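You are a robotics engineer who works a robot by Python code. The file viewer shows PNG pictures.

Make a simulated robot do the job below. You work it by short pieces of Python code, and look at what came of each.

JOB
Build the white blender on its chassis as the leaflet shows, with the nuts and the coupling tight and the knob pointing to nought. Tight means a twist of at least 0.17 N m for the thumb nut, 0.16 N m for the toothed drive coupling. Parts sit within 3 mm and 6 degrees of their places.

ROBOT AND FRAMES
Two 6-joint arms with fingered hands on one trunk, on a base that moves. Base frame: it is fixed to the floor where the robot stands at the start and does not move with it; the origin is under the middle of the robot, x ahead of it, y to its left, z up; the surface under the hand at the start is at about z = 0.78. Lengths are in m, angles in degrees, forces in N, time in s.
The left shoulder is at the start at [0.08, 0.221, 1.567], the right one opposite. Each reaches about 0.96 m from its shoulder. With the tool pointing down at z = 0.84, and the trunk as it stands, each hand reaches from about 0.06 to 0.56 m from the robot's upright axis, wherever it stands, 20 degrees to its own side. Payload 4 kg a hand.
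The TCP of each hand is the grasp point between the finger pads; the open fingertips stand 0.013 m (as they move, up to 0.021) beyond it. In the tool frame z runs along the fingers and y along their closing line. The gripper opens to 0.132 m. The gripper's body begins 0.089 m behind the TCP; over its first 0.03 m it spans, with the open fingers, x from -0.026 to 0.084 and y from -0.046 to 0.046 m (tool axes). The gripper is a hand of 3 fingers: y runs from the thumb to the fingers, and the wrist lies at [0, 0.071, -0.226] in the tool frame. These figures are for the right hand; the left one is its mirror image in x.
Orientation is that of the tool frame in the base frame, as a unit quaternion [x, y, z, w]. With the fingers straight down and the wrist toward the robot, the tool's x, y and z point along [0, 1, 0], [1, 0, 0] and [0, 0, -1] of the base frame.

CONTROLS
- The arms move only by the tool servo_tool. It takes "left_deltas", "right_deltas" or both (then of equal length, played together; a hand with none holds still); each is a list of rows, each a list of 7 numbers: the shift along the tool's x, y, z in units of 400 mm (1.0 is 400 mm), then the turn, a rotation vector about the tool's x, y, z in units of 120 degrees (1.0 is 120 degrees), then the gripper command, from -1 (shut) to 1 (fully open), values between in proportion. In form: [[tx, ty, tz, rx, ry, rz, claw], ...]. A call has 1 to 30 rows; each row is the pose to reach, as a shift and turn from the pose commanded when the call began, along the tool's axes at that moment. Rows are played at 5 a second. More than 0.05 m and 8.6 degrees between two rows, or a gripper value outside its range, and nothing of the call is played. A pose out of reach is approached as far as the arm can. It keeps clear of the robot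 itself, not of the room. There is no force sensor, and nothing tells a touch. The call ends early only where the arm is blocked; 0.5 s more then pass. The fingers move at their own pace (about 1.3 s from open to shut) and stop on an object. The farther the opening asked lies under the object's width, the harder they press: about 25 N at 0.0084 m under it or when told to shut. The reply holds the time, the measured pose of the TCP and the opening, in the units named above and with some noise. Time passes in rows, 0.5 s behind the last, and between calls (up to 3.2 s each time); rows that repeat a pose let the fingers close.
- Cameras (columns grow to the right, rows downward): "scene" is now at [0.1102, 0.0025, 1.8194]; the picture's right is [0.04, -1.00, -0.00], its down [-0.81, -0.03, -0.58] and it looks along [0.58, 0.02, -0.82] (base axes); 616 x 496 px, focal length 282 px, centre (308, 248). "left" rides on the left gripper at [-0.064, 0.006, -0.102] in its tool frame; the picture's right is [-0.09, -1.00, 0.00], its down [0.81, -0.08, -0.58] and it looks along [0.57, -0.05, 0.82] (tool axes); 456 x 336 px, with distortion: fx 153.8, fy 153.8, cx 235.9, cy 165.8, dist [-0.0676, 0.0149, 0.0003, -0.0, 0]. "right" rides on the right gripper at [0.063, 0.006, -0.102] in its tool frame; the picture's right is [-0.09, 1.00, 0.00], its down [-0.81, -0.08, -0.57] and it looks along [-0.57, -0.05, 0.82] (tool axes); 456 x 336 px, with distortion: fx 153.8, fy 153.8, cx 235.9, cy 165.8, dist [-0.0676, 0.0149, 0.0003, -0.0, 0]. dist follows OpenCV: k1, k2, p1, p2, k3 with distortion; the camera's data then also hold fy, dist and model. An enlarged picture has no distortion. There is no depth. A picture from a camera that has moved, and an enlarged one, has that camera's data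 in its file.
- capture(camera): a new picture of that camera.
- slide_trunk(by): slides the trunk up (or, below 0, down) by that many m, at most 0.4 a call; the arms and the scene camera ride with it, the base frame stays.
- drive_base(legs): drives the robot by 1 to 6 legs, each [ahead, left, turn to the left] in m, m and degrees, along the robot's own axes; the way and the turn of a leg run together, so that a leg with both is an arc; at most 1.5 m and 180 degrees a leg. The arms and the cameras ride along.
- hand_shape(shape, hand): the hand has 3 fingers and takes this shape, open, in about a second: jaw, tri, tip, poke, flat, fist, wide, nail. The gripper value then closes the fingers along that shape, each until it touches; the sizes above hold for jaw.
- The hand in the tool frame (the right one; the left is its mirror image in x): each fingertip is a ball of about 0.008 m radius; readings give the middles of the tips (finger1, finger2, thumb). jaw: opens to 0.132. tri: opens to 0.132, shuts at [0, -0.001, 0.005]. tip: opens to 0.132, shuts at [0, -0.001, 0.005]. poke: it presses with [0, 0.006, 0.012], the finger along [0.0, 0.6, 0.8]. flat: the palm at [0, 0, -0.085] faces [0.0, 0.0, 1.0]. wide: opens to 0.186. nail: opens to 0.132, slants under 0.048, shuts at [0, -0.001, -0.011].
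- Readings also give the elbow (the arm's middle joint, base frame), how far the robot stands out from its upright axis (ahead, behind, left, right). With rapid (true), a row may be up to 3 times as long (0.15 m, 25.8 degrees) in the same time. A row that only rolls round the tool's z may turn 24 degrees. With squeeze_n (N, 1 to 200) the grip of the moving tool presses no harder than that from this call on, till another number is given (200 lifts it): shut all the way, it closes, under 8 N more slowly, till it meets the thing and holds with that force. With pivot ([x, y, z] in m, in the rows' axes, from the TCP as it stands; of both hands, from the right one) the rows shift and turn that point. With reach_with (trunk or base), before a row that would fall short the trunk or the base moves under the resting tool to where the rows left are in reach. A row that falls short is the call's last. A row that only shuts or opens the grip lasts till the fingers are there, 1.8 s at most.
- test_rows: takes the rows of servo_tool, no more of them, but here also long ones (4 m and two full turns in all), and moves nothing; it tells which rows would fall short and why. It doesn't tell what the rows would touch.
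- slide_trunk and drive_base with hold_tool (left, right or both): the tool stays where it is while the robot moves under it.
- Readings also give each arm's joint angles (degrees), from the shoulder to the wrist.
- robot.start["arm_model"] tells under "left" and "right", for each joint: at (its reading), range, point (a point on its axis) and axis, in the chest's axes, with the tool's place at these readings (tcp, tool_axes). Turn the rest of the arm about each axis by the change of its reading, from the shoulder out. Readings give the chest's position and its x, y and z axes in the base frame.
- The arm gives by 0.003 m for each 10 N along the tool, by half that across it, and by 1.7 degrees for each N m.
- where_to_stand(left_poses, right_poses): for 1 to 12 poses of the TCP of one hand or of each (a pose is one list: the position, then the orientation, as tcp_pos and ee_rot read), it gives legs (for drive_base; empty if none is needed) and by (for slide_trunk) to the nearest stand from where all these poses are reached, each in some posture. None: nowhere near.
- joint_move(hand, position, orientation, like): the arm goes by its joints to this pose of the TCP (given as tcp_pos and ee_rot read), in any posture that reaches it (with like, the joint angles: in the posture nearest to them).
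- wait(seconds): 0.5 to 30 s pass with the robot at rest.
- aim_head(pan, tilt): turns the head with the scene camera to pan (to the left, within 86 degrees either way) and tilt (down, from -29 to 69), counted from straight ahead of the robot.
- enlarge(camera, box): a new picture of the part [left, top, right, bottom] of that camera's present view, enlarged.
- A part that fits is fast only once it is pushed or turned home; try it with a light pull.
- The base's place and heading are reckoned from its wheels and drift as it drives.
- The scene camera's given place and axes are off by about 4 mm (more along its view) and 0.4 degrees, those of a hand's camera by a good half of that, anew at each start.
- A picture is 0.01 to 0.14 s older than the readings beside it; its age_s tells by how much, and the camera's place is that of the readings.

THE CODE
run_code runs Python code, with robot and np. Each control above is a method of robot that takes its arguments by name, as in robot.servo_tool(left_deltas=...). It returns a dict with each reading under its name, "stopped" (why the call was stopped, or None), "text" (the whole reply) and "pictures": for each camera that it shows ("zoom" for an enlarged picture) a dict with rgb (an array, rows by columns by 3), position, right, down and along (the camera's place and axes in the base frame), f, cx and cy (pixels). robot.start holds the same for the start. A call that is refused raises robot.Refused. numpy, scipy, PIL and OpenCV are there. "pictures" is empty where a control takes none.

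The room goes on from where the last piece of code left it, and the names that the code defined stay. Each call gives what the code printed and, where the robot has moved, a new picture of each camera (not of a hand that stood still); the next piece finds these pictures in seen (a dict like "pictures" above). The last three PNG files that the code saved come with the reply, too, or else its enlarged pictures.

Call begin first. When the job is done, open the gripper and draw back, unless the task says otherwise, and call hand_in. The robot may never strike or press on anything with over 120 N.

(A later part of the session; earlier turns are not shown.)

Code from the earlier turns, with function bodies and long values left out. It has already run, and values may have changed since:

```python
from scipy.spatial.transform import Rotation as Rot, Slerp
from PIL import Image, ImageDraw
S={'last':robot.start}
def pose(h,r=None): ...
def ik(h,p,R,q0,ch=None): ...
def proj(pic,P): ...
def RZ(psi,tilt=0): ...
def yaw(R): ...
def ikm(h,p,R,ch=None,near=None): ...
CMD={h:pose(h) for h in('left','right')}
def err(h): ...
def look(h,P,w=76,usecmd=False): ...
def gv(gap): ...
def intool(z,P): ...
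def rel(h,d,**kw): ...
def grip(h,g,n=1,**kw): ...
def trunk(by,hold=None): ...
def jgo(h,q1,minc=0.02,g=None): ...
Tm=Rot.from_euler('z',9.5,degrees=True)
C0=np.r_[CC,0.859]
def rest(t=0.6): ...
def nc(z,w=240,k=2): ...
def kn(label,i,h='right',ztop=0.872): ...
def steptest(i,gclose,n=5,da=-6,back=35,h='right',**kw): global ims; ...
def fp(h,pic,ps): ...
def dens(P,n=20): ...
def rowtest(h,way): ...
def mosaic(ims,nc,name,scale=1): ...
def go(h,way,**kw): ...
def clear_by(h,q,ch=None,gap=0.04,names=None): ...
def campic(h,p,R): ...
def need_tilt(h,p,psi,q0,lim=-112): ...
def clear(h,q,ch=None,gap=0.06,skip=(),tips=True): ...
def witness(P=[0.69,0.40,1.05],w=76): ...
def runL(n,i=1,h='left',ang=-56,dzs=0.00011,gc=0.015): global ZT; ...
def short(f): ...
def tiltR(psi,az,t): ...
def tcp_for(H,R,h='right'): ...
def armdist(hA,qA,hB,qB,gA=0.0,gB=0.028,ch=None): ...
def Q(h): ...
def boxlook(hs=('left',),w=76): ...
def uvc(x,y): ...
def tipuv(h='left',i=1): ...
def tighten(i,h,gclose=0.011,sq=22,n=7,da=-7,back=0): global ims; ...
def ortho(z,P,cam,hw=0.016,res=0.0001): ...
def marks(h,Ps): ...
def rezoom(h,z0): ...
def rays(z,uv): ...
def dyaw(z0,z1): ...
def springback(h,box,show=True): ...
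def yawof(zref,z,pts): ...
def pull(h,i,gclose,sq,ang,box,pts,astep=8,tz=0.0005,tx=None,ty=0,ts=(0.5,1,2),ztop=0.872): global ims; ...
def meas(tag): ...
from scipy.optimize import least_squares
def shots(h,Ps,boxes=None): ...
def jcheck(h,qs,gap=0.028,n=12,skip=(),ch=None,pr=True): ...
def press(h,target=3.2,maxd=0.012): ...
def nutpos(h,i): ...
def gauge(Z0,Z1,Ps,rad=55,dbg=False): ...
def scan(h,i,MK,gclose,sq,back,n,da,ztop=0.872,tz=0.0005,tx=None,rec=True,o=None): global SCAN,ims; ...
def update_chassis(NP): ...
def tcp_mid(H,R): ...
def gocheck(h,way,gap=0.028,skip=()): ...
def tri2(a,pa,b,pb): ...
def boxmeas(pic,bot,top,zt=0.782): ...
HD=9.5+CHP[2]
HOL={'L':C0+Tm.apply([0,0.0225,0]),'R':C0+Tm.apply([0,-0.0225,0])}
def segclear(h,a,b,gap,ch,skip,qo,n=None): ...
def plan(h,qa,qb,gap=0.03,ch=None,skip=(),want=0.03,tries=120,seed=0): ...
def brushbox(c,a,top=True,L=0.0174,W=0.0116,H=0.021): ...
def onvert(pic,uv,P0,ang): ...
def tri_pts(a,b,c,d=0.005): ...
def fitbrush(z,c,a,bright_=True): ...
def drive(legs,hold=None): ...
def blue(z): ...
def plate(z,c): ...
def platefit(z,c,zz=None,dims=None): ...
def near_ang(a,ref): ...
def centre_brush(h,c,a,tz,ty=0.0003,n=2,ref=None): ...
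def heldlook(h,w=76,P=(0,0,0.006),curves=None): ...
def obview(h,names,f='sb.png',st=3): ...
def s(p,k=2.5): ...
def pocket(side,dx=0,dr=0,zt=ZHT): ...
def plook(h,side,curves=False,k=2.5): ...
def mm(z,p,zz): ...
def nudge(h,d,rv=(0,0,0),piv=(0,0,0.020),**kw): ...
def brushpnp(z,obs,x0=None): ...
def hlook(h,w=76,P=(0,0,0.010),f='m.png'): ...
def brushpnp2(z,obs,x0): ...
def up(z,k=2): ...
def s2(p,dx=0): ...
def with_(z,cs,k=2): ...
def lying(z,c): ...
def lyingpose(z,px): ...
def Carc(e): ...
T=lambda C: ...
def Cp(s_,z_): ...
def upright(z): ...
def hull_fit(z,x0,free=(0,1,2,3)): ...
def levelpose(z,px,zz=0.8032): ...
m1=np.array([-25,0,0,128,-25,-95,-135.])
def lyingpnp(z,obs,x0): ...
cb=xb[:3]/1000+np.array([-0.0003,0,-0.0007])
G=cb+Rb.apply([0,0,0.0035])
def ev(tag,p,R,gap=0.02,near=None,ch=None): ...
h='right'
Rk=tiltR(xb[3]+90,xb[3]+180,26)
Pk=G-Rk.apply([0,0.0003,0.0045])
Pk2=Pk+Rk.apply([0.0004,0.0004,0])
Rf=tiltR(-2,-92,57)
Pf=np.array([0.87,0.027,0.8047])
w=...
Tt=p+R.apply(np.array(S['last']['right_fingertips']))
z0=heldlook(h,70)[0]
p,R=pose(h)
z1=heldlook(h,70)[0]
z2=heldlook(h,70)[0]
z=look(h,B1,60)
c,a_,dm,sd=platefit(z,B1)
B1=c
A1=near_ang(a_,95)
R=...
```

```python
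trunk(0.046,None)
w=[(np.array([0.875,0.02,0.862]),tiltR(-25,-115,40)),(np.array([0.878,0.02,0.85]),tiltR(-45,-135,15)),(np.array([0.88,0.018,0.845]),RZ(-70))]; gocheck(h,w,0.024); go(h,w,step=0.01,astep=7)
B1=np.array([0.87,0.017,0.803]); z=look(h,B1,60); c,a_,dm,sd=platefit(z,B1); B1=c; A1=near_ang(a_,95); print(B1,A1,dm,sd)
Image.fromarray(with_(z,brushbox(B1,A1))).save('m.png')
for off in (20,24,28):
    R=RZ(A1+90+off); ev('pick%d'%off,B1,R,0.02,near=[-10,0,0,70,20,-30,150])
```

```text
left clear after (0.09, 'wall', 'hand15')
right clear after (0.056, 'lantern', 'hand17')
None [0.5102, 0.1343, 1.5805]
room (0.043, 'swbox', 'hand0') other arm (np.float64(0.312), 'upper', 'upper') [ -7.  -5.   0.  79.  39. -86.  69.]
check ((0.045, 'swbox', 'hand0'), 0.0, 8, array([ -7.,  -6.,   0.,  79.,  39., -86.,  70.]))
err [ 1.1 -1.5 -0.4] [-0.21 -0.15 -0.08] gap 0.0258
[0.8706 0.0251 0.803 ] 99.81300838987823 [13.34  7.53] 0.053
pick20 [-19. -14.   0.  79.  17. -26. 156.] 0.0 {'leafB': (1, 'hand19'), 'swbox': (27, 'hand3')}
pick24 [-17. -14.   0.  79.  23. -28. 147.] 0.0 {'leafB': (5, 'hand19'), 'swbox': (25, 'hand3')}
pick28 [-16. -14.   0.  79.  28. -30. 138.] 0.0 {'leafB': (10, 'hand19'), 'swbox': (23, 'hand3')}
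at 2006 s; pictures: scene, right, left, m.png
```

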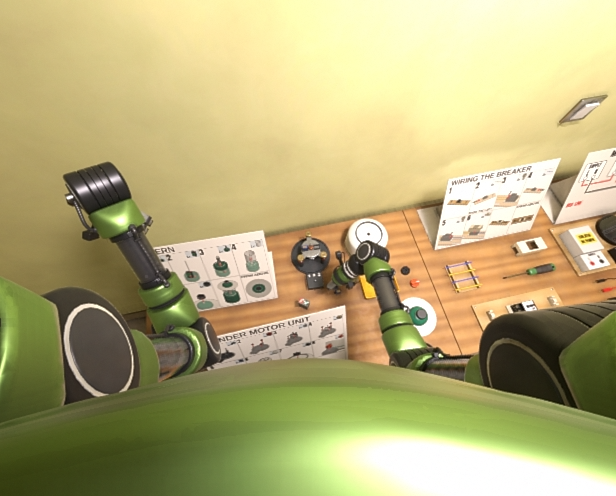

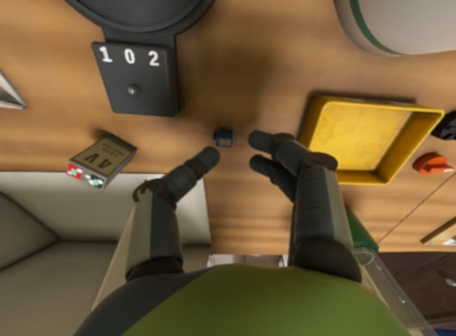

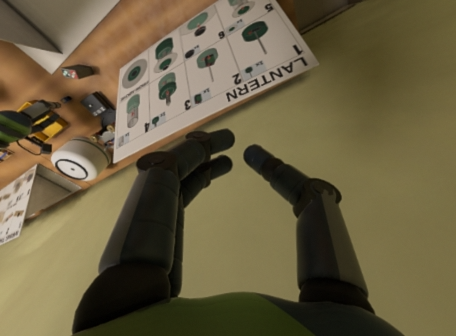

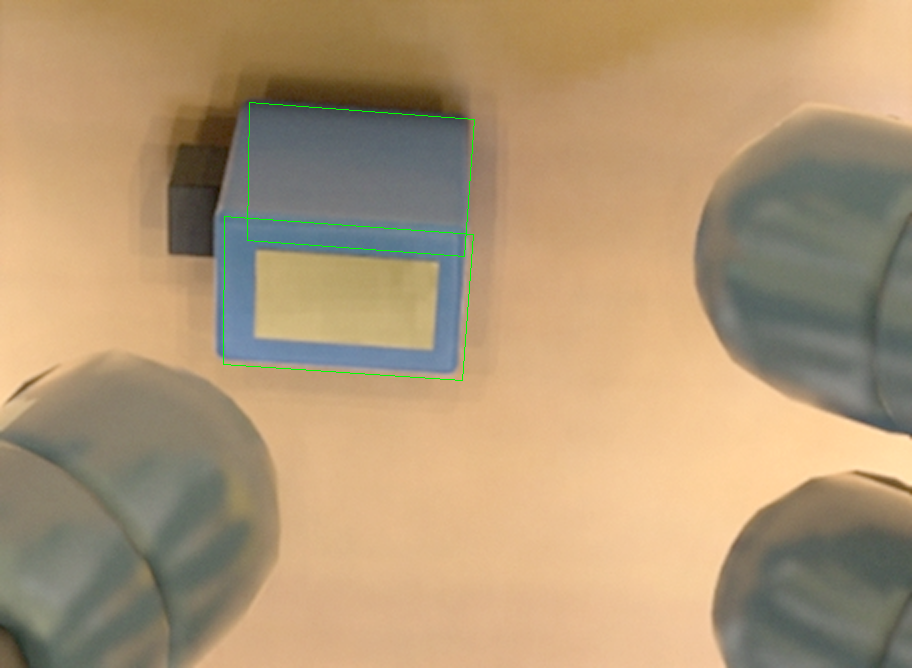

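```python
R=RZ(A1-90); P=B1-R.apply([0,0.0003,0])
w=[(P+[0,0,0.035],RZ(-30)),(P+[0,0,0.022],R)]; gocheck(h,w,0.026); go(h,w,g=gv(0.026),step=0.008,astep=7)
B1,A1,z=centre_brush(h,B1,A1,0.014,n=1)
B1,A1,z=centre_brush(h,B1,A1,-0.0025,n=1); o=[up(z,1)[:330]]
grip(h,gv(0.007),5,squeeze_n=5); p0,R0=CMD[h]; P3=np.array([0.918,0.016,p0[2]]); R3=RZ(yaw(R0)+20)
go(h,[(p0+[0,0,0.003],R0),(P3+[0,0,0.003],R3),(P3,R3)],step=0.006,astep=4,minc=0.004); o.append(up(heldlook(h,60)[0],1)[:330])
grip(h,gv(0.026),4); rel(h,[0,0,0.03],step=0.008)
B1=np.array([0.918,0.016,0.803]); z=look(h,B1,60); c,a_,dm,sd=platefit(z,B1); B1=c; A1=near_ang(a_,120); print(B1,A1,dm,sd); o.append(with_(z,brushbox(B1,A1),1)[:330]); mosaic(o,3,'m.png')
for off in (24,28): ev('pick%d'%off,B1,RZ(A1+90+off),0.02,near=[-10,0,0,70,20,-30,150])
```

```text
room (0.029, 'swbox', 'hand1') other arm (np.float64(0.312), 'upper', 'upper') [ -19.    5.    0.   63.    6. -108.    9.]
check ((0.028, 'swbox', 'hand1'), 0.0, 5, array([ -19.,    4.,    0.,   65.,    7., -109.,    9.]))
err [-0.3 -2.   0.5] [0.16 0.01 0.  ] gap 0.0273
brush in tool [ 0.1  0.6 22.3] dpsi 0.1 [13.45  7.43] 0.046
brush in tool [-0.  -0.6 14. ] dpsi 0.1 [13.38  7.36] 0.044
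brush in tool [-0.  -0.6 14. ] dpsi 0.1 [13.37  7.37] 0.045
brush in tool [-0.2  0.6 -2.7] dpsi 0.1 [13.24  7.25] 0.04
gap 0.0106 [[0.0121, 0.0122, 0.0044], [-0.0119, 0.013, 0.0048], [-0.0001, -0.0118, 0.0027]] 
check ((0.023, 'swbox', 'hand4'), 0.0, 2, array([ -20.,   16.,    0.,   45.,   -7., -100.,   -9.]))
err [ 0.1  0.6 -1.2] [-0.17 -0.3  -0.04] gap 0.0106
gap 0.0273 [[0.0124, 0.021, 0.0051], [-0.0127, 0.0209, 0.0048], [-0.0003, -0.0215, 0.0045]] 
err [-1.1 -0.1 -0.1] [-0.14 -0.24 -0.03] gap 0.0273
[0.9178 0.017  0.803 ] 125.2792718030633 [13.33  7.36] 0.046
pick24 [ -8.  -5.   0.  71.  43. -47. 104.] 0.0 {'swbox': (25, 'hand6'), 'tray': (28, 'hand7'), 'cover': (31, 'hand16'), 'nuts': (32, 'hand6')}
pick28 [ -8.  -5.   0.  70.  44. -50. 100.] 0.0 {'swbox': (24, 'hand6'), 'tray': (27, 'hand7'), 'cover': (32, 'hand16'), 'nuts': (33, 'hand9')}
at 2021 s; pictures: scene, right, m.png
```

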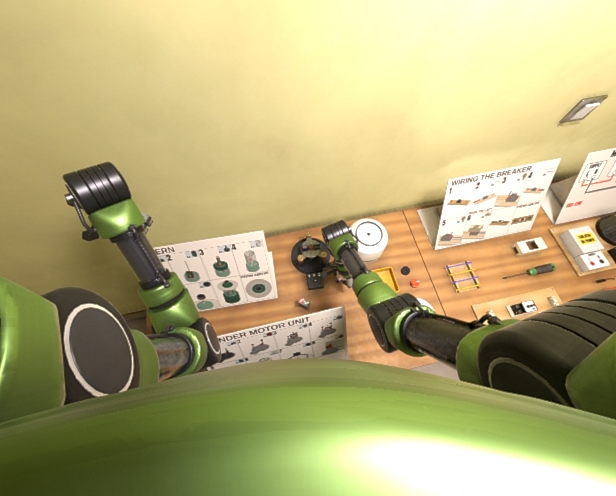

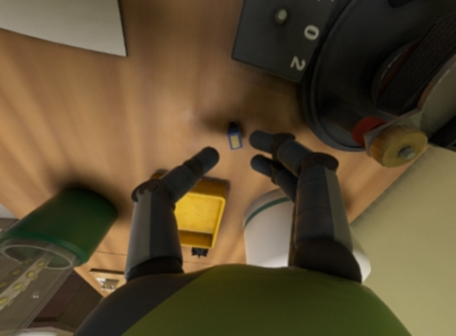

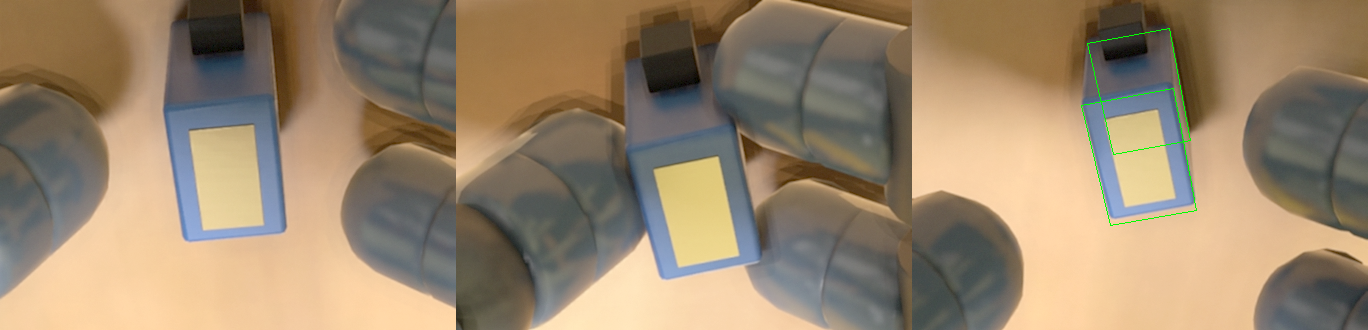

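```python
def centre_diag(h,c,a,tz,n=1,off=26,txy=(-0.0047,0.0002)):
    for k in range(n+1):
        z=look(h,c,60); c,a2,dm,sd=platefit(z,c); a=near_ang(a2,a); t=intool(z,c); dps=near_ang(a+90+off-yaw(z['tool'][1]),0); print('brush in tool',(t*1000).round(1),'dpsi',round(dps,1),dm,sd)
        if k==n: break
        p0,R0=CMD[h]; go(h,[(p0+z['tool'][1].apply(t-[*txy,tz]),Rot.from_euler('z',dps,degrees=True)*R0)],step=0.004,minc=0.004,quiet=True)
    return c,a,z
R=RZ(A1+116); P=B1-R.apply([-0.0047,0.0002,0])
w=[(P+[0,0,0.035],RZ(-45)),(P+[0,0,0.024],R)]; gocheck(h,w,0.024); go(h,w,g=gv(0.024),step=0.008,astep=8)
B1,A1,z=centre_diag(h,B1,A1,0.014); B1,A1,z=centre_diag(h,B1,A1,-0.0007,n=2); o=[up(z,1)[:330]]
grip(h,gv(0.002),6,squeeze_n=6); o.append(up(heldlook(h,70)[0],1)[:330])
rel(h,[0,0,0.01],step=0.003); o.append(up(heldlook(h,70)[0],1)[:330]); rest(3)
z=heldlook(h,70)[0]; o.append(up(z,1)[:330]); c,a_,dm,sd=platefit(z,z['tool'][0]+[0,0,0.0007]); print(intool(z,c)*1000,near_ang(yaw(z['tool'][1])-a_-90,0),dm,S['last']['right_fingertips']); mosaic(o,4,'m.png')
```

```text
room (0.02, 'nuts', 'hand7') other arm (np.float64(0.303), 'upper', 'upper') [ -7.  -7.   0.  77.  41. -52. 105.]
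check ((0.021, 'nuts', 'hand7'), 0.0, 7, array([ -7.,  -7.,   0.,  77.,  41., -52., 105.]))
err [ 1.1 -0.2  1.5] [-0.3   0.2   0.48] gap 0.0235
brush in tool [-4.   0.7 24.8] dpsi -0.3 [13.47  7.44] 0.046
brush in tool [-4.4  0.6 14.4] dpsi 0.2 [13.45  7.44] 0.045
brush in tool [-4.4  0.6 14.4] dpsi 0.2 [13.47  7.43] 0.043
brush in tool [-3.9 -0.4 -1.6] dpsi 0.1 [13.33  7.34] 0.041
brush in tool [-5.1  0.3 -0.2] dpsi 0.1 [13.44  7.41] 0.043
gap 0.0051 [[0.0117, 0.0052, 0.0038], [-0.0118, 0.0138, 0.0049], [-0.0005, -0.0092, 0.003]] 
err [-0.  -0.3 -0.1] [-0.14  0.02 -0.17] gap 0.0044
[-5.652   1.7086 -0.6913] 30.056848598783063 [13.58  7.59] [[0.0122, 0.0048, 0.0049], [-0.0121, 0.0118, 0.0053], [-0.0001, -0.0094, 0.0035]]
at 2037 s; pictures: scene, right, m.png
```

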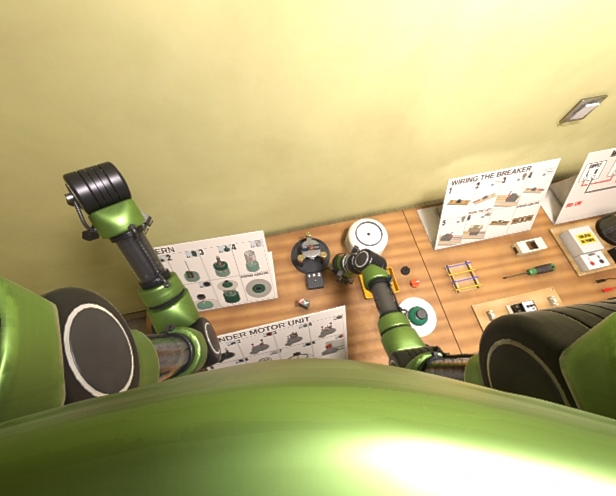

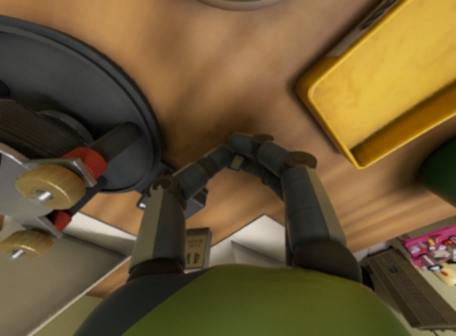

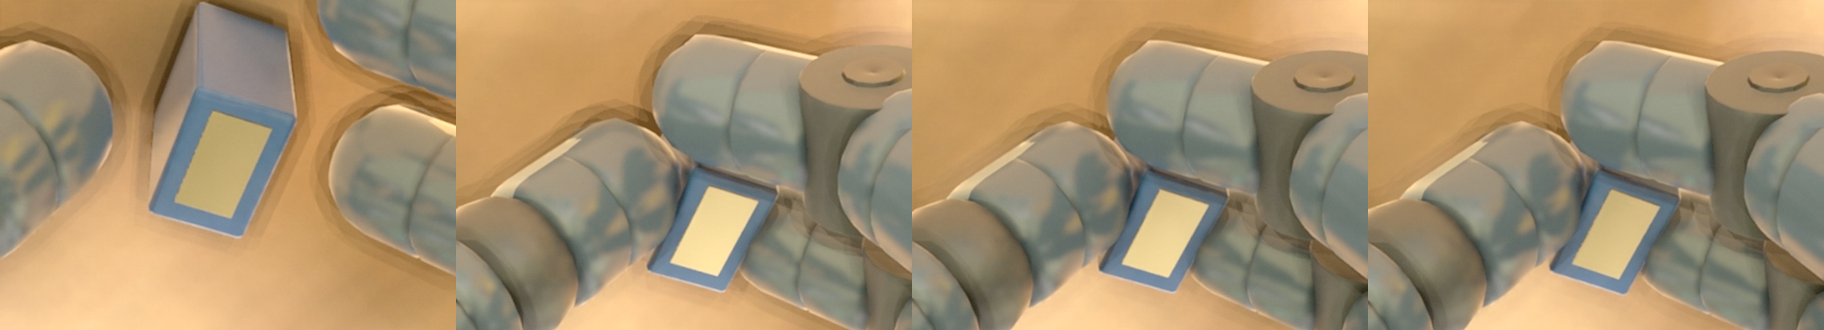

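```python
rel(h,[0,0,-0.01],step=0.003); grip(h,gv(0.024),4); rest(0.5)
B1,A1,z=centre_diag(h,B1,A1,-0.0007,n=2,off=25,txy=(-0.0032,0.0006)); o=[up(z,1)[:330]]
grip(h,gv(0.0052),6,squeeze_n=7); o.append(up(heldlook(h,70)[0],1)[:330])
rel(h,[0,0,0.01],step=0.003); o.append(up(heldlook(h,70)[0],1)[:330]); rest(3)
z=heldlook(h,70)[0]; o.append(up(z,1)[:330]); c,a_,dm,sd=platefit(z,z['tool'][0]+[0,0,0.0007]); print(intool(z,c)*1000,near_ang(yaw(z['tool'][1])-a_-90,0),dm,S['last']['right_fingertips']); mosaic(o,4,'m.png')
```

```text
err [1.  0.7 0.5] [ 0.03  0.1  -0.16] gap 0.0048
gap 0.0249 [[0.0113, 0.0191, 0.0041], [-0.0123, 0.0209, 0.0043], [-0.0004, -0.0198, 0.0033]] 
brush in tool [-5.   1.6 -0.1] dpsi 3.3 [13.47  7.39] 0.044
brush in tool [-3.6  0.7 -1.2] dpsi -0.3 [13.43  7.39] 0.042
brush in tool [-3.6  0.7 -1.2] dpsi -0.4 [13.42  7.38] 0.042
gap 0.0081 [[0.0119, 0.0053, 0.0028], [-0.0124, 0.0105, 0.0046], [0.0004, -0.0114, 0.0028]] 
err [-2.2 -1.9 -0.4] [-0.06  0.07  0.34] gap 0.0081
[-4.2842  1.6569 -0.6923] 28.374720702964225 [13.77  7.48] [[0.0122, 0.0074, 0.004], [-0.0124, 0.0105, 0.0046], [0.0006, -0.0117, 0.0043]]
at 2050 s; pictures: scene, right, m.png
```

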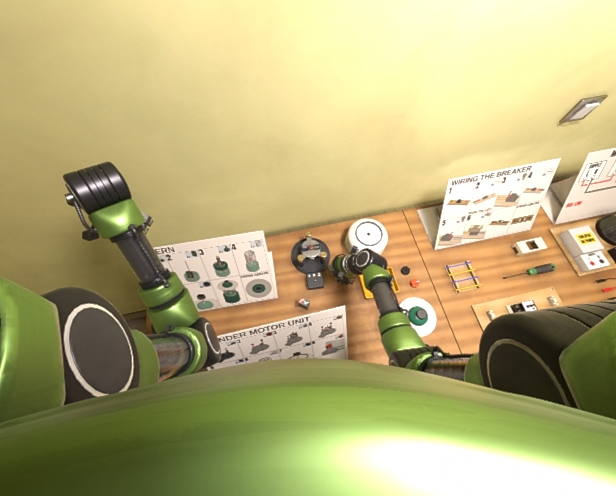

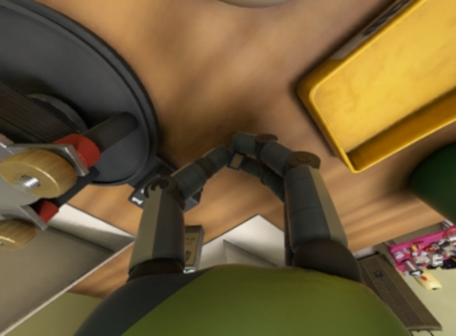

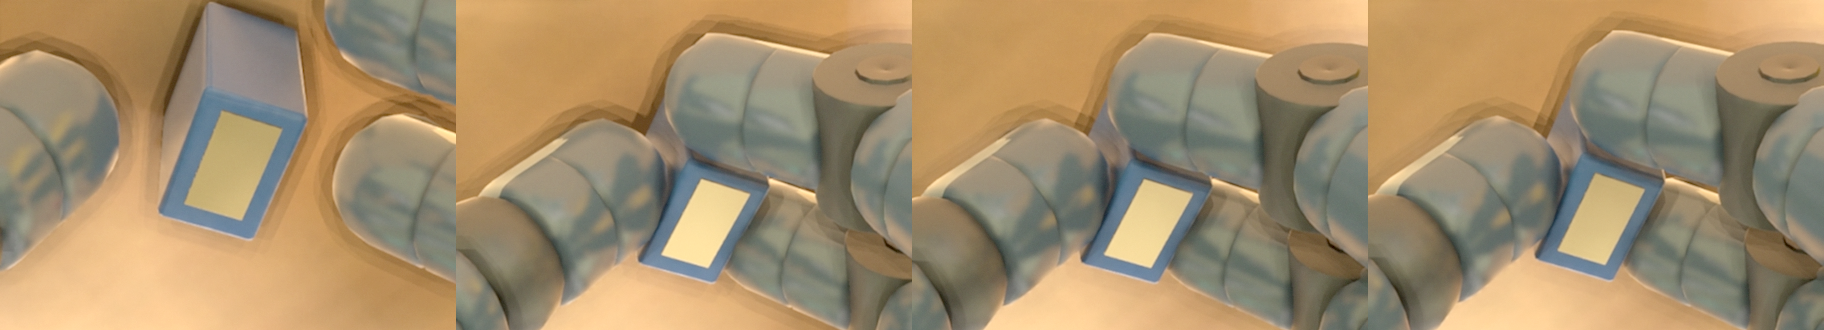

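```python
Rins=RZ(HD+90+90+28.4); Pins=np.r_[HOL['R'][:2],0.882]-Rins.apply([-0.0043,0.0017,0])
qI=[ikm('right',Pins+[0,0,dz],Rins,near=[-22,7,0,71,12,-39,161])[0] for dz in (0,0.04)]; print([q.round() for q in qI],yaw(Rins))
res=[]
for P in ([0.88,0.15,0.875],[0.89,0.16,0.875],[0.87,0.17,0.885],[0.88,0.18,0.88],[0.90,0.17,0.87]):
  for psi in (-80,-95,-110):
    for az,t in ((100,20),(100,30),(130,20),(130,30)):
        R=tiltR(psi,az,t); q,e=ik('left',np.array(P),R,[-18,-5,0,76,-9,-76,-60])
        if e>0.5: continue
        c=clear('left',q,None,0.05,(),True); d=min(armdist('left',q,'right',x,0.05,0.006) for x in qI)
        res.append((round(min(c[0],d[0]-0.015),3),P,psi,az,t,c,d,q.round()))
res.sort(key=lambda r:-r[0])
for r in res[:8]: print(r)
```

```text
[array([-21.,   7.,   0.,  71.,  16., -40., 156.]), array([-21.,   6.,   0.,  80.,  14., -47., 158.])] -143.20069096137667
(0.041, [0.87, 0.17, 0.885], -80, 130, 30, (0.041, 'leafL', 'hand6'), (np.float64(0.081), 'hand19', 'fore'), array([-36., -14.,   0.,  94., -20., -82., -35.]))
(0.037, [0.88, 0.15, 0.875], -80, 130, 30, (0.037, 'box', 'hand0'), (np.float64(0.061), 'hand19', 'fore'), array([-38., -11.,   0.,  90., -20., -81., -33.]))
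(0.034, [0.87, 0.17, 0.885], -80, 100, 30, (0.034, 'leafL', 'hand6'), (np.float64(0.073), 'hand19', 'hand19'), array([-26., -10.,   0.,  91.,  -8., -87., -53.]))
(0.033, [0.88, 0.15, 0.875], -80, 100, 30, (0.033, 'box', 'hand0'), (np.float64(0.051), 'hand19', 'hand19'), array([-28.,  -6.,   0.,  86.,  -8., -86., -51.]))
(np.float64(0.033), [0.87, 0.17, 0.885], -95, 130, 20, (0.036, 'leafL', 'hand6'), (np.float64(0.048), 'hand19', 'fore'), array([-40., -11.,   0.,  92., -28., -87., -47.]))
(0.032, [0.88, 0.15, 0.875], -110, 100, 30, (0.032, 'leafL', 'hand6'), (np.float64(0.076), 'hand19', 'hand19'), array([-31., -11.,   0.,  90., -18., -69., -69.]))
(0.031, [0.88, 0.15, 0.875], -95, 100, 30, (0.031, 'leafL', 'hand6'), (np.float64(0.061), 'hand19', 'hand19'), array([-30.,  -9.,   0.,  88., -13., -78., -60.]))
(0.031, [0.87, 0.17, 0.885], -110, 130, 20, (0.031, 'leafL', 'hand6'), (np.float64(0.059), 'hand19', 'fore'), array([-42., -13.,   0.,  93., -34., -80., -55.]))
at 2050 s; pictures: none, as the robot has not moved
```

```python
qO,e=ik('left',np.array([0.88,0.15,0.878]),tiltR(-80,130,30),[-38,-11,0,90,-20,-81,-33])
qO2,e=ik('left',np.array([0.90,0.15,0.96]),tiltR(-90,130,20),qO); print(qO.round(),qO2.round(),e)
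print(segclear('left',m1,qO2,0.01,None,(),Q('right')),segclear('left',qO2,qO,0.05,None,(),Q('right')))
jgo('left',m1,minc=0.03); jgo('left',qO2,minc=0.025); jgo('left',qO,minc=0.025,g=gv(0.05))
zl=look('left',np.r_[HOL['R'][:2],0.872],50); print(zl['position']); Image.fromarray(with_(zl,pocket('R'))).save('m.png')
z=heldlook('right',70)[0]; c,a_,dm,sd=platefit(z,z['tool'][0]+[0,0,0.0007]); print(intool(z,c)*1000,near_ang(yaw(z['tool'][1])-a_-90,0),dm,S['last']['right_fingertips'])
```

```text
[-38. -11.   0.  90. -20. -82. -33.] [ -39.   -6.    0.  100.  -27. -100.  -50.] 5.268418151170327e-13
0.040999999999999995 0.019
check ((0.063, 'wall', 'hand6'), 0.0, 6, array([ -25.,   -0.,    0.,  128.,  -25.,  -95., -135.]))
check ((0.061, 'leafB', 'hand16'), 0.0, 8, array([ -39.,   -6.,    0.,  100.,  -27., -100.,  -50.]))
check ((0.038, 'leafB', 'fore'), 0.0, 6, array([-38., -11.,   0.,  90., -20., -82., -33.]))
[0.7961 0.1692 0.952 ]
[-3.6667  0.7343 -0.6976] 25.864591341040295 [13.67  7.48] [[0.0112, 0.0097, 0.0049], [-0.0123, 0.011, 0.005], [-0.0002, -0.0132, 0.0041]]
at 2058 s; pictures: scene, left, m.png
```

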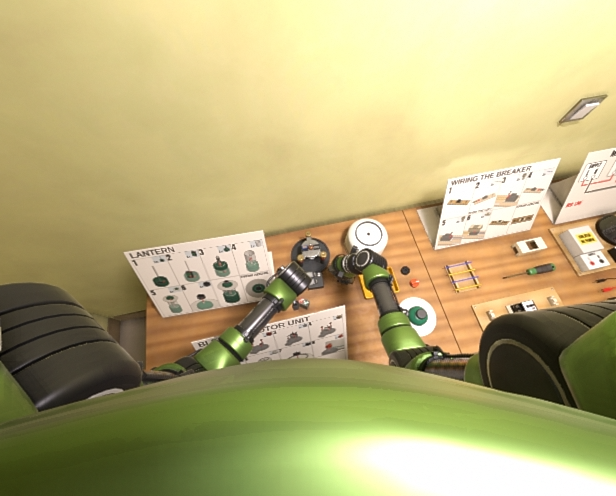

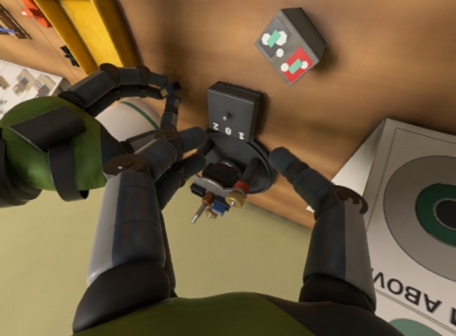

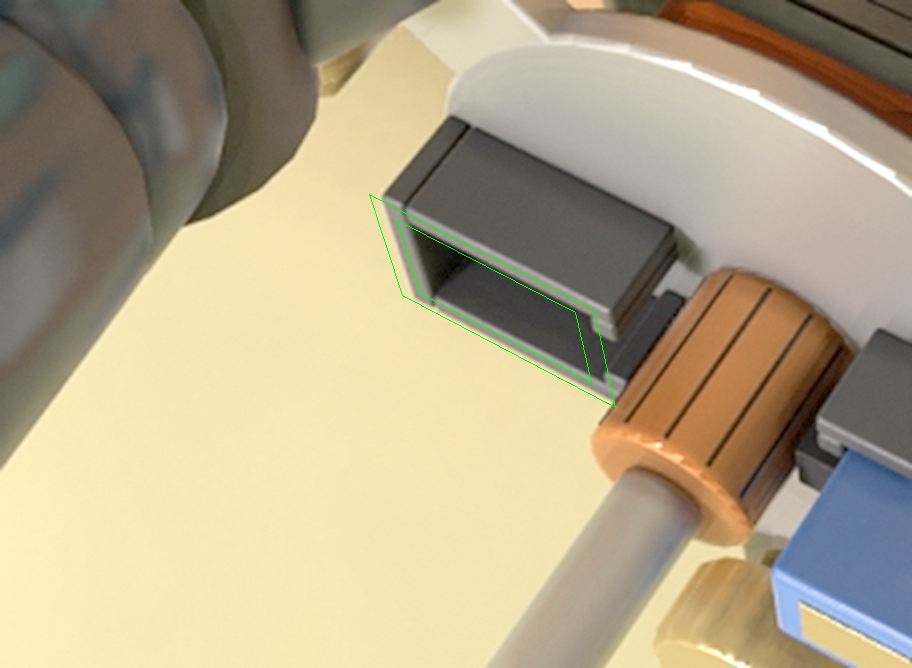

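```python
h='right'; grip(h,gv(0.0052),3,squeeze_n=7)
Rins=RZ(HD+180+26.5); Pins=np.r_[HOL['R'][:2],0.882]-Rins.apply([-0.004,0.001,0])
w=[(CMD[h][0]+[0,0,0.03],None),(np.array([0.94,0.03,0.895]),RZ(-125)),(np.array([0.99,0.075,0.912]),RZ(-140)),(Pins+[0,-0.003,0.028],Rins)]
gocheck(h,w,0.006); go(h,w,step=0.012,astep=5,minc=0.003)
def both(P,wl=56,wr=76):
    zl=look('left',P,wl); zr,_=heldlook('right',wr,(0,0,0.012)); a_,b_2=up(zl),up(zr); Image.fromarray(np.hstack([a_[:660],b_2[:660]])).save('m.png'); print(zr['tool'][0],*err('right'),S['last']['right_fingertips']); return zl,zr
zl,zr=both(np.r_[HOL['R'][:2],0.885],62)
```

```text
gap 0.0056 [[0.0117, 0.0073, 0.0054], [-0.0119, 0.0106, 0.0065], [-0.0002, -0.0132, 0.0041]] 
room (0.013, 'shaft', 'hand2') other arm (np.float64(0.048), 'hand15', 'hand7') [-21.   6.   0.  78.  13. -45. 160.]
check ((0.013, 'shaft', 'hand0'), 0.0, 5, array([-21.,   5.,   0.,  79.,  12., -46., 161.]))
err [-0.7 -0.2  1. ] [ 0.1  -0.05 -0.18] gap 0.005
[1.0247 0.0999 0.9108] [-0.5 -0.1  0.8] [ 0.08 -0.04 -0.15] [[0.0116, 0.0088, 0.0049], [-0.0119, 0.0106, 0.0065], [-0.0002, -0.0132, 0.0041]]
at 2064 s; pictures: scene, right, m.png
```

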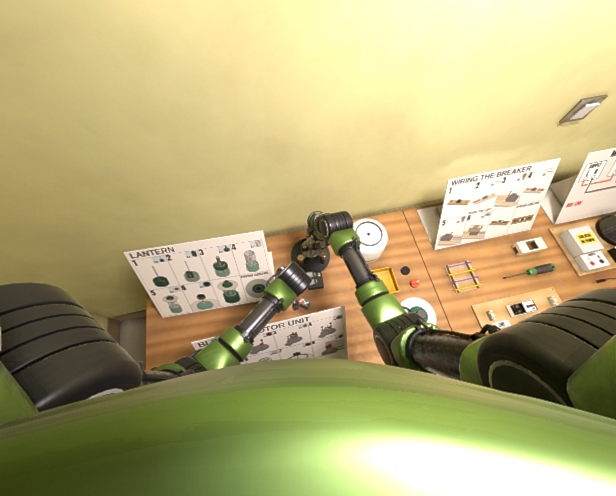

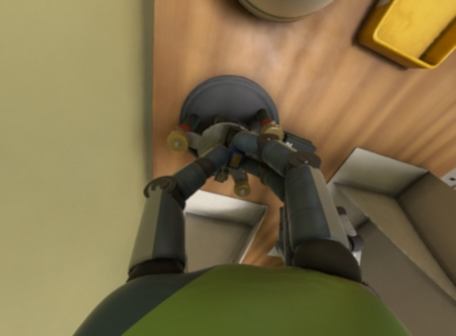

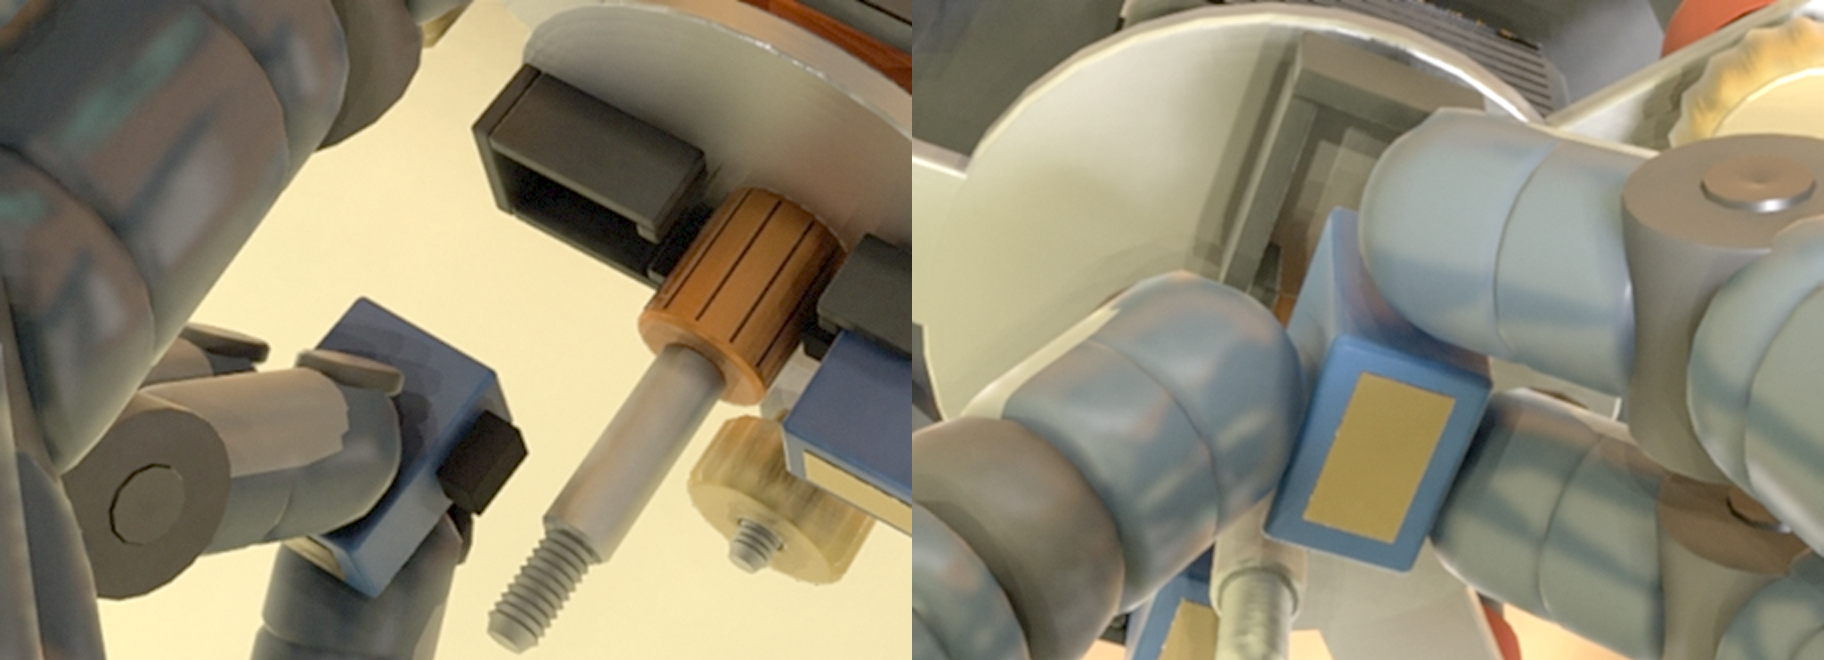

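```python
HC=C0+Tm.apply([0,-0.0225,0.0096])
def Wh(P,o,dy): # holder frame: u outward, v to the far side, z up from its top (mm)
    P=np.array(P,float); L=Rot.from_euler('z',dy,degrees=True).apply(np.c_[P[:,1],-P[:,0],P[:,2]])+o; return HC+Tm.apply(L)/1000
def Bh(P,x): # x=[u,v,z of the bottom centre, rotations about u,v,z]; P: (u,v,z above the bottom)
    return Rot.from_rotvec(np.radians(x[3:6])).apply(np.array(P,float))+x[:3]
def jointfit(zl,zr,hl,hr,bl,br,x0,lines_r=()):
    def res(x):
        ol,orr,dy,xb_=x[:3],x[3:6],x[6],x[7:]; r=[]
        for z,o,hp,bp,dx in ((zl,ol,hl,bl,0),(zr,orr,hr,br,912)):
            if hp: r+=list((proj(z,Wh([p[0] for p in hp],o,dy))-np.array([s2(p[1],dx) for p in hp])).ravel())
            if bp: r+=list((proj(z,Wh(Bh([p[0] for p in bp],xb_),o,dy))-np.array([s2(p[1],dx) for p in bp])).ravel())
        for (A,B_),px in lines_r:
            U=proj(zr,Wh([A,B_],orr,dy)); d=U[1]-U[0]; d/=np.linalg.norm(d); q=np.array(s2(px,912))-U[0]; r.append(d[0]*q[1]-d[1]*q[0])
        return np.r_[r,(ol-orr)/1.2,ol/2.5,dy/1.0]
    r=least_squares(res,np.r_[np.zeros(7),x0],loss='soft_l1',f_scale=1.2); x=r.x
    print('cam offsets',x[:3].round(1),x[3:6].round(1),'dyaw',x[6].round(1),'\nbrush bottom u,v,z',x[7:10].round(2),'rot',x[10:].round(1),'\nres',r.fun.round(1)); return x
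a,b_=8.8,5.85
HLp=[((11.8,-8.75,0),(472,127)),((11.8,8.75,0),(497,208)),((-11.7,-8.75,0),(657,226)),((11.8,-8.75,-9.6),(525,64)),((-11.7,-8.75,-9.6),(702,151)),((-22.5,0,40.4),(511,634))]
x=jointfit(zl,zr,HLp,[((11.8,8.75,0),(1301,68)),((9.4,6.35,0),(1318,106)),((9.4,8.75,0),(1291,95))],
 [((a,-b_,0),(361,295)),((-a,-b_,0),(497,372)),((-a,-b_,21),(346,552)),((-a,b_,21),(374,598))],
 [((a,b_,21),(1334,333)),((a,-b_,21),(1497,374)),((-a,-b_,21),(1412,575)),((-a,b_,21),(1262,536)),((a,b_,0),(1337,205)),((6.7,3.65,21.2),(1362,371)),((6.7,-3.65,21.2),(1456,397)),((-6.7,-3.65,21.2),(1395,544)),((-6.7,3.65,21.2),(1302,522))],
 [3,0,21,0,0,0],lines_r=[(((9.4,6.35,0),(-9.4,6.35,0)),(1272,240)),(((9.4,8.75,0),(-9.4,8.75,0)),(1222,275)),(((9.4,6.35,0),(9.4,-6.35,0)),(1400,135))])
```

```text
cam offsets [ 1.4  0.8 -0.9] [ 1.1  0.  -1.4] dyaw 0.1 
brush bottom u,v,z [ 1.29 -1.5  21.3 ] rot [1.  2.3 1.7] 
res [-0.3  0.5 -0.   0.1 -2.2 -2.4  0.4 -0.5  1.   0.7  1.   2.1 -1.  -0.2 -1.8  1.1  1.  -1.4  0.3 -0.6  0.   1.1 -0.1 -1.   0.5 -0.   2.  -0.5 -0.2
  2.1  0.4 -0.   0.6 -0.3 -1.4  2.  -1.7 -1.6  0.5 -0.5 -0.3  1.4 -0.8 -0.1 -2.5  1.9  0.8  0.2  0.6  0.5  0.5  0.3 -0.3  0.1]
at 2064 s; pictures: none, as the robot has not moved
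```

```python
PV=(-0.004,0.001,0.0205)
nudge(h,[1.5,1.0,0],[-2.0,0.8,-1.5],piv=PV); rel(h,[0,0,-0.0183],step=0.004); print(Q(h))
zl,zr=both(np.r_[HOL['R'][:2],0.874],44,70)
```

```text
err [-0.1 -0.8 -0. ] [ 0.06 -0.28 -0.06] gap 0.005
[-22.5   6.3   0.   74.6   8.3 -42.6 164.5]
[1.026  0.101  0.8921] [-0.1 -0.6 -0. ] [ 0.05 -0.23 -0.05] [[0.0116, 0.0088, 0.0049], [-0.0119, 0.0106, 0.0065], [-0.0002, -0.0132, 0.0041]]
at 2067 s; pictures: scene, right, m.png
```

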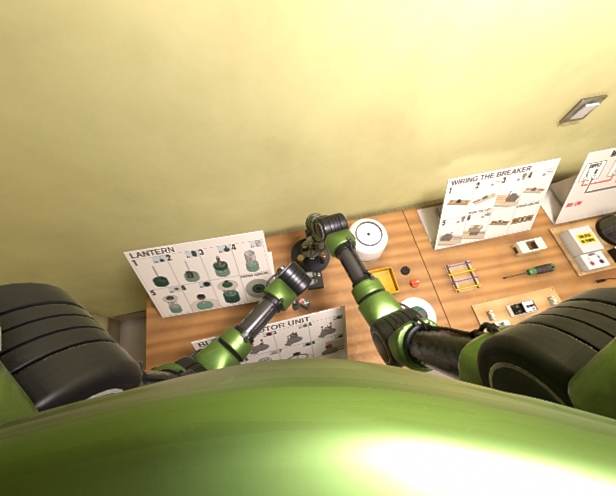

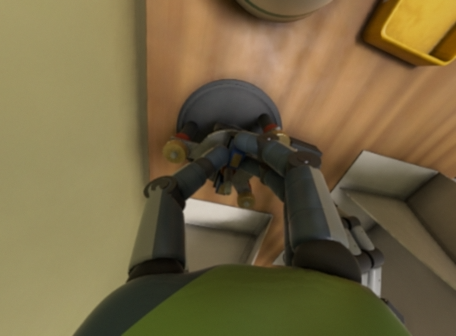

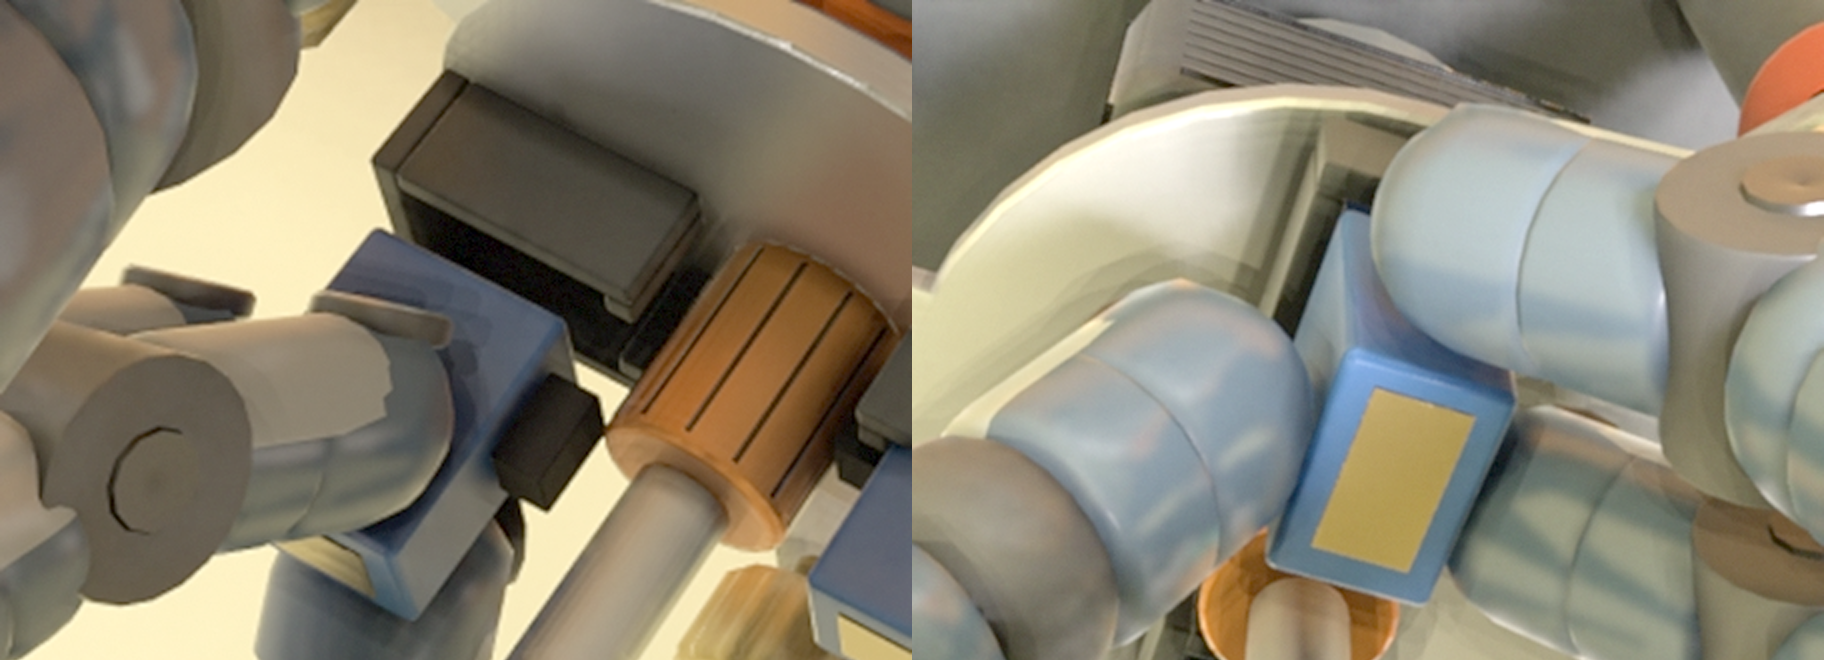

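```python
x=jointfit(zl,zr,[((11.8,-8.75,0),(372,159)),((-11.7,-8.75,0),(634,299)),((11.8,-8.75,-9.6),(446,70)),((-11.7,-8.75,-9.6),(697,194))],[((11.8,8.75,0),(1320,162)),((9.4,6.35,0),(1341,203))],
 [((a,-b_,0),(379,227)),((-a,-b_,0),(567,322)),((-a,-b_,21),(381,560)),((-a,b_,21),(415,622))],
 [((a,b_,21),(1349,346)),((a,-b_,21),(1517,393)),((-a,-b_,21),(1424,608)),((-a,b_,21),(1264,564)),((a,b_,0),(1345,205)),((6.7,3.65,21.2),(1376,389)),((6.7,-3.65,21.2),(1475,417)),((-6.7,-3.65,21.2),(1412,575)),((-6.7,3.65,21.2),(1312,548))],
 [0,0,3,0,0,0],lines_r=[(((9.4,6.35,0),(-9.4,6.35,0)),(1286,325)),(((9.4,8.75,0),(-9.4,8.75,0)),(1258,305))])
```

```text
cam offsets [ 0.2  1.5 -0.2] [ 0.8  0.3 -2.8] dyaw -0.8 
brush bottom u,v,z [0.81 0.06 3.09] rot [0.5 0.6 0.6] 
res [-0.   1.5 -2.5 -1.3  1.4  0.   2.2  2.6 -1.2 -1.8 -0.4  1.7  3.8 -3.1 -1.  -0.1 -0.3 -0.8 -0.8 -1.9  0.   0.   0.6  1.8  1.2 -0.5  1.4 -0.2 -0.3
  5.3 -2.6 -2.2  0.3 -0.7 -2.4  0.9 -2.6  0.6  2.9  4.1 -0.5  1.   2.2  0.1  0.6 -0.1 -0.8]
at 2067 s; pictures: none, as the robot has not moved
```

```python
nudge(h,[0,0.6,-1.5],piv=PV); o=[]
for k in range(3):
    o.append(up(look('left',np.r_[HOL['R'][:2],0.872],44),1)[:330]); print(*err(h),S['last']['right_fingertips'])
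    if k<2: nudge(h,[0,0,-2],piv=PV,free=False)
zr,_=heldlook('right',70,(0,0,0.012)); o.append(up(zr,1)[:330]); mosaic(o,2,'m.png',1.4)
```

```text
[-0.2  0.6  0.4] [ 0.04 -0.18 -0.04] [[0.0116, 0.0088, 0.0049], [-0.0119, 0.0106, 0.0065], [-0.0002, -0.0132, 0.0041]]
[0.4 0.1 1.2] [ 0.04 -0.18 -0.04] [[0.0123, 0.0095, 0.0052], [-0.0119, 0.0106, 0.0065], [0.0002, -0.0125, 0.0033]]
[-0.7 -0.9  0.8] [ 0.04 -0.18 -0.04] [[0.0123, 0.0095, 0.0052], [-0.0116, 0.0105, 0.0044], [0.0002, -0.0125, 0.0033]]
at 2071 s; pictures: scene, right, m.png
```

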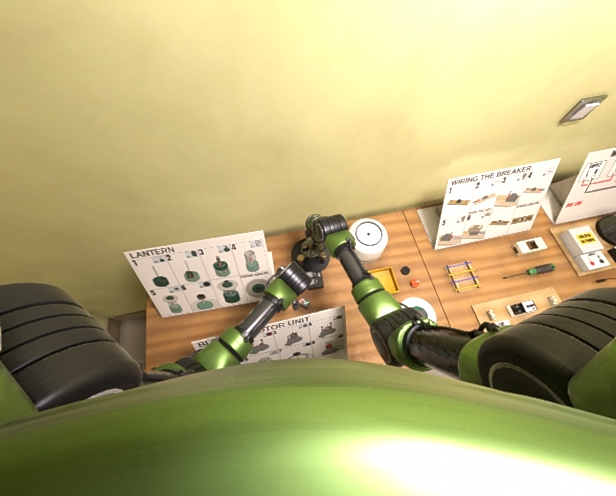

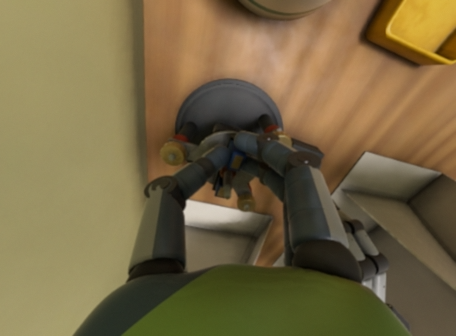

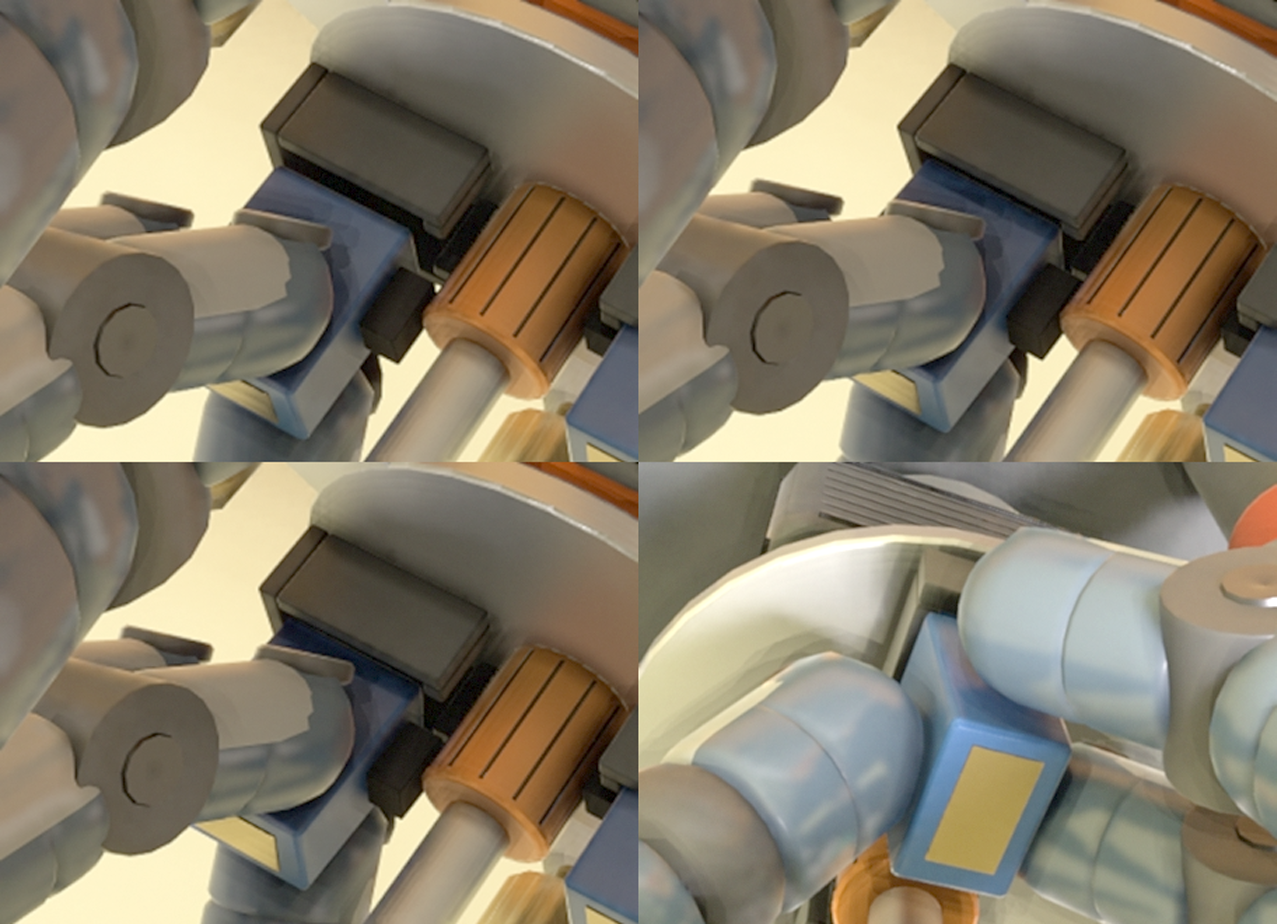

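```python
nudge(h,[0,-0.5,0.7],piv=PV,free=False)
zl,zr=both(np.r_[HOL['R'][:2],0.872],36,60)
```

```text
[1.0253 0.1009 0.887 ] [-0.8 -0.6 -0.1] [ 0.04 -0.18 -0.04] [[0.0123, 0.0095, 0.0052], [-0.0116, 0.0105, 0.0044], [0.0002, -0.0125, 0.0033]]
at 2072 s; pictures: scene, m.png
```

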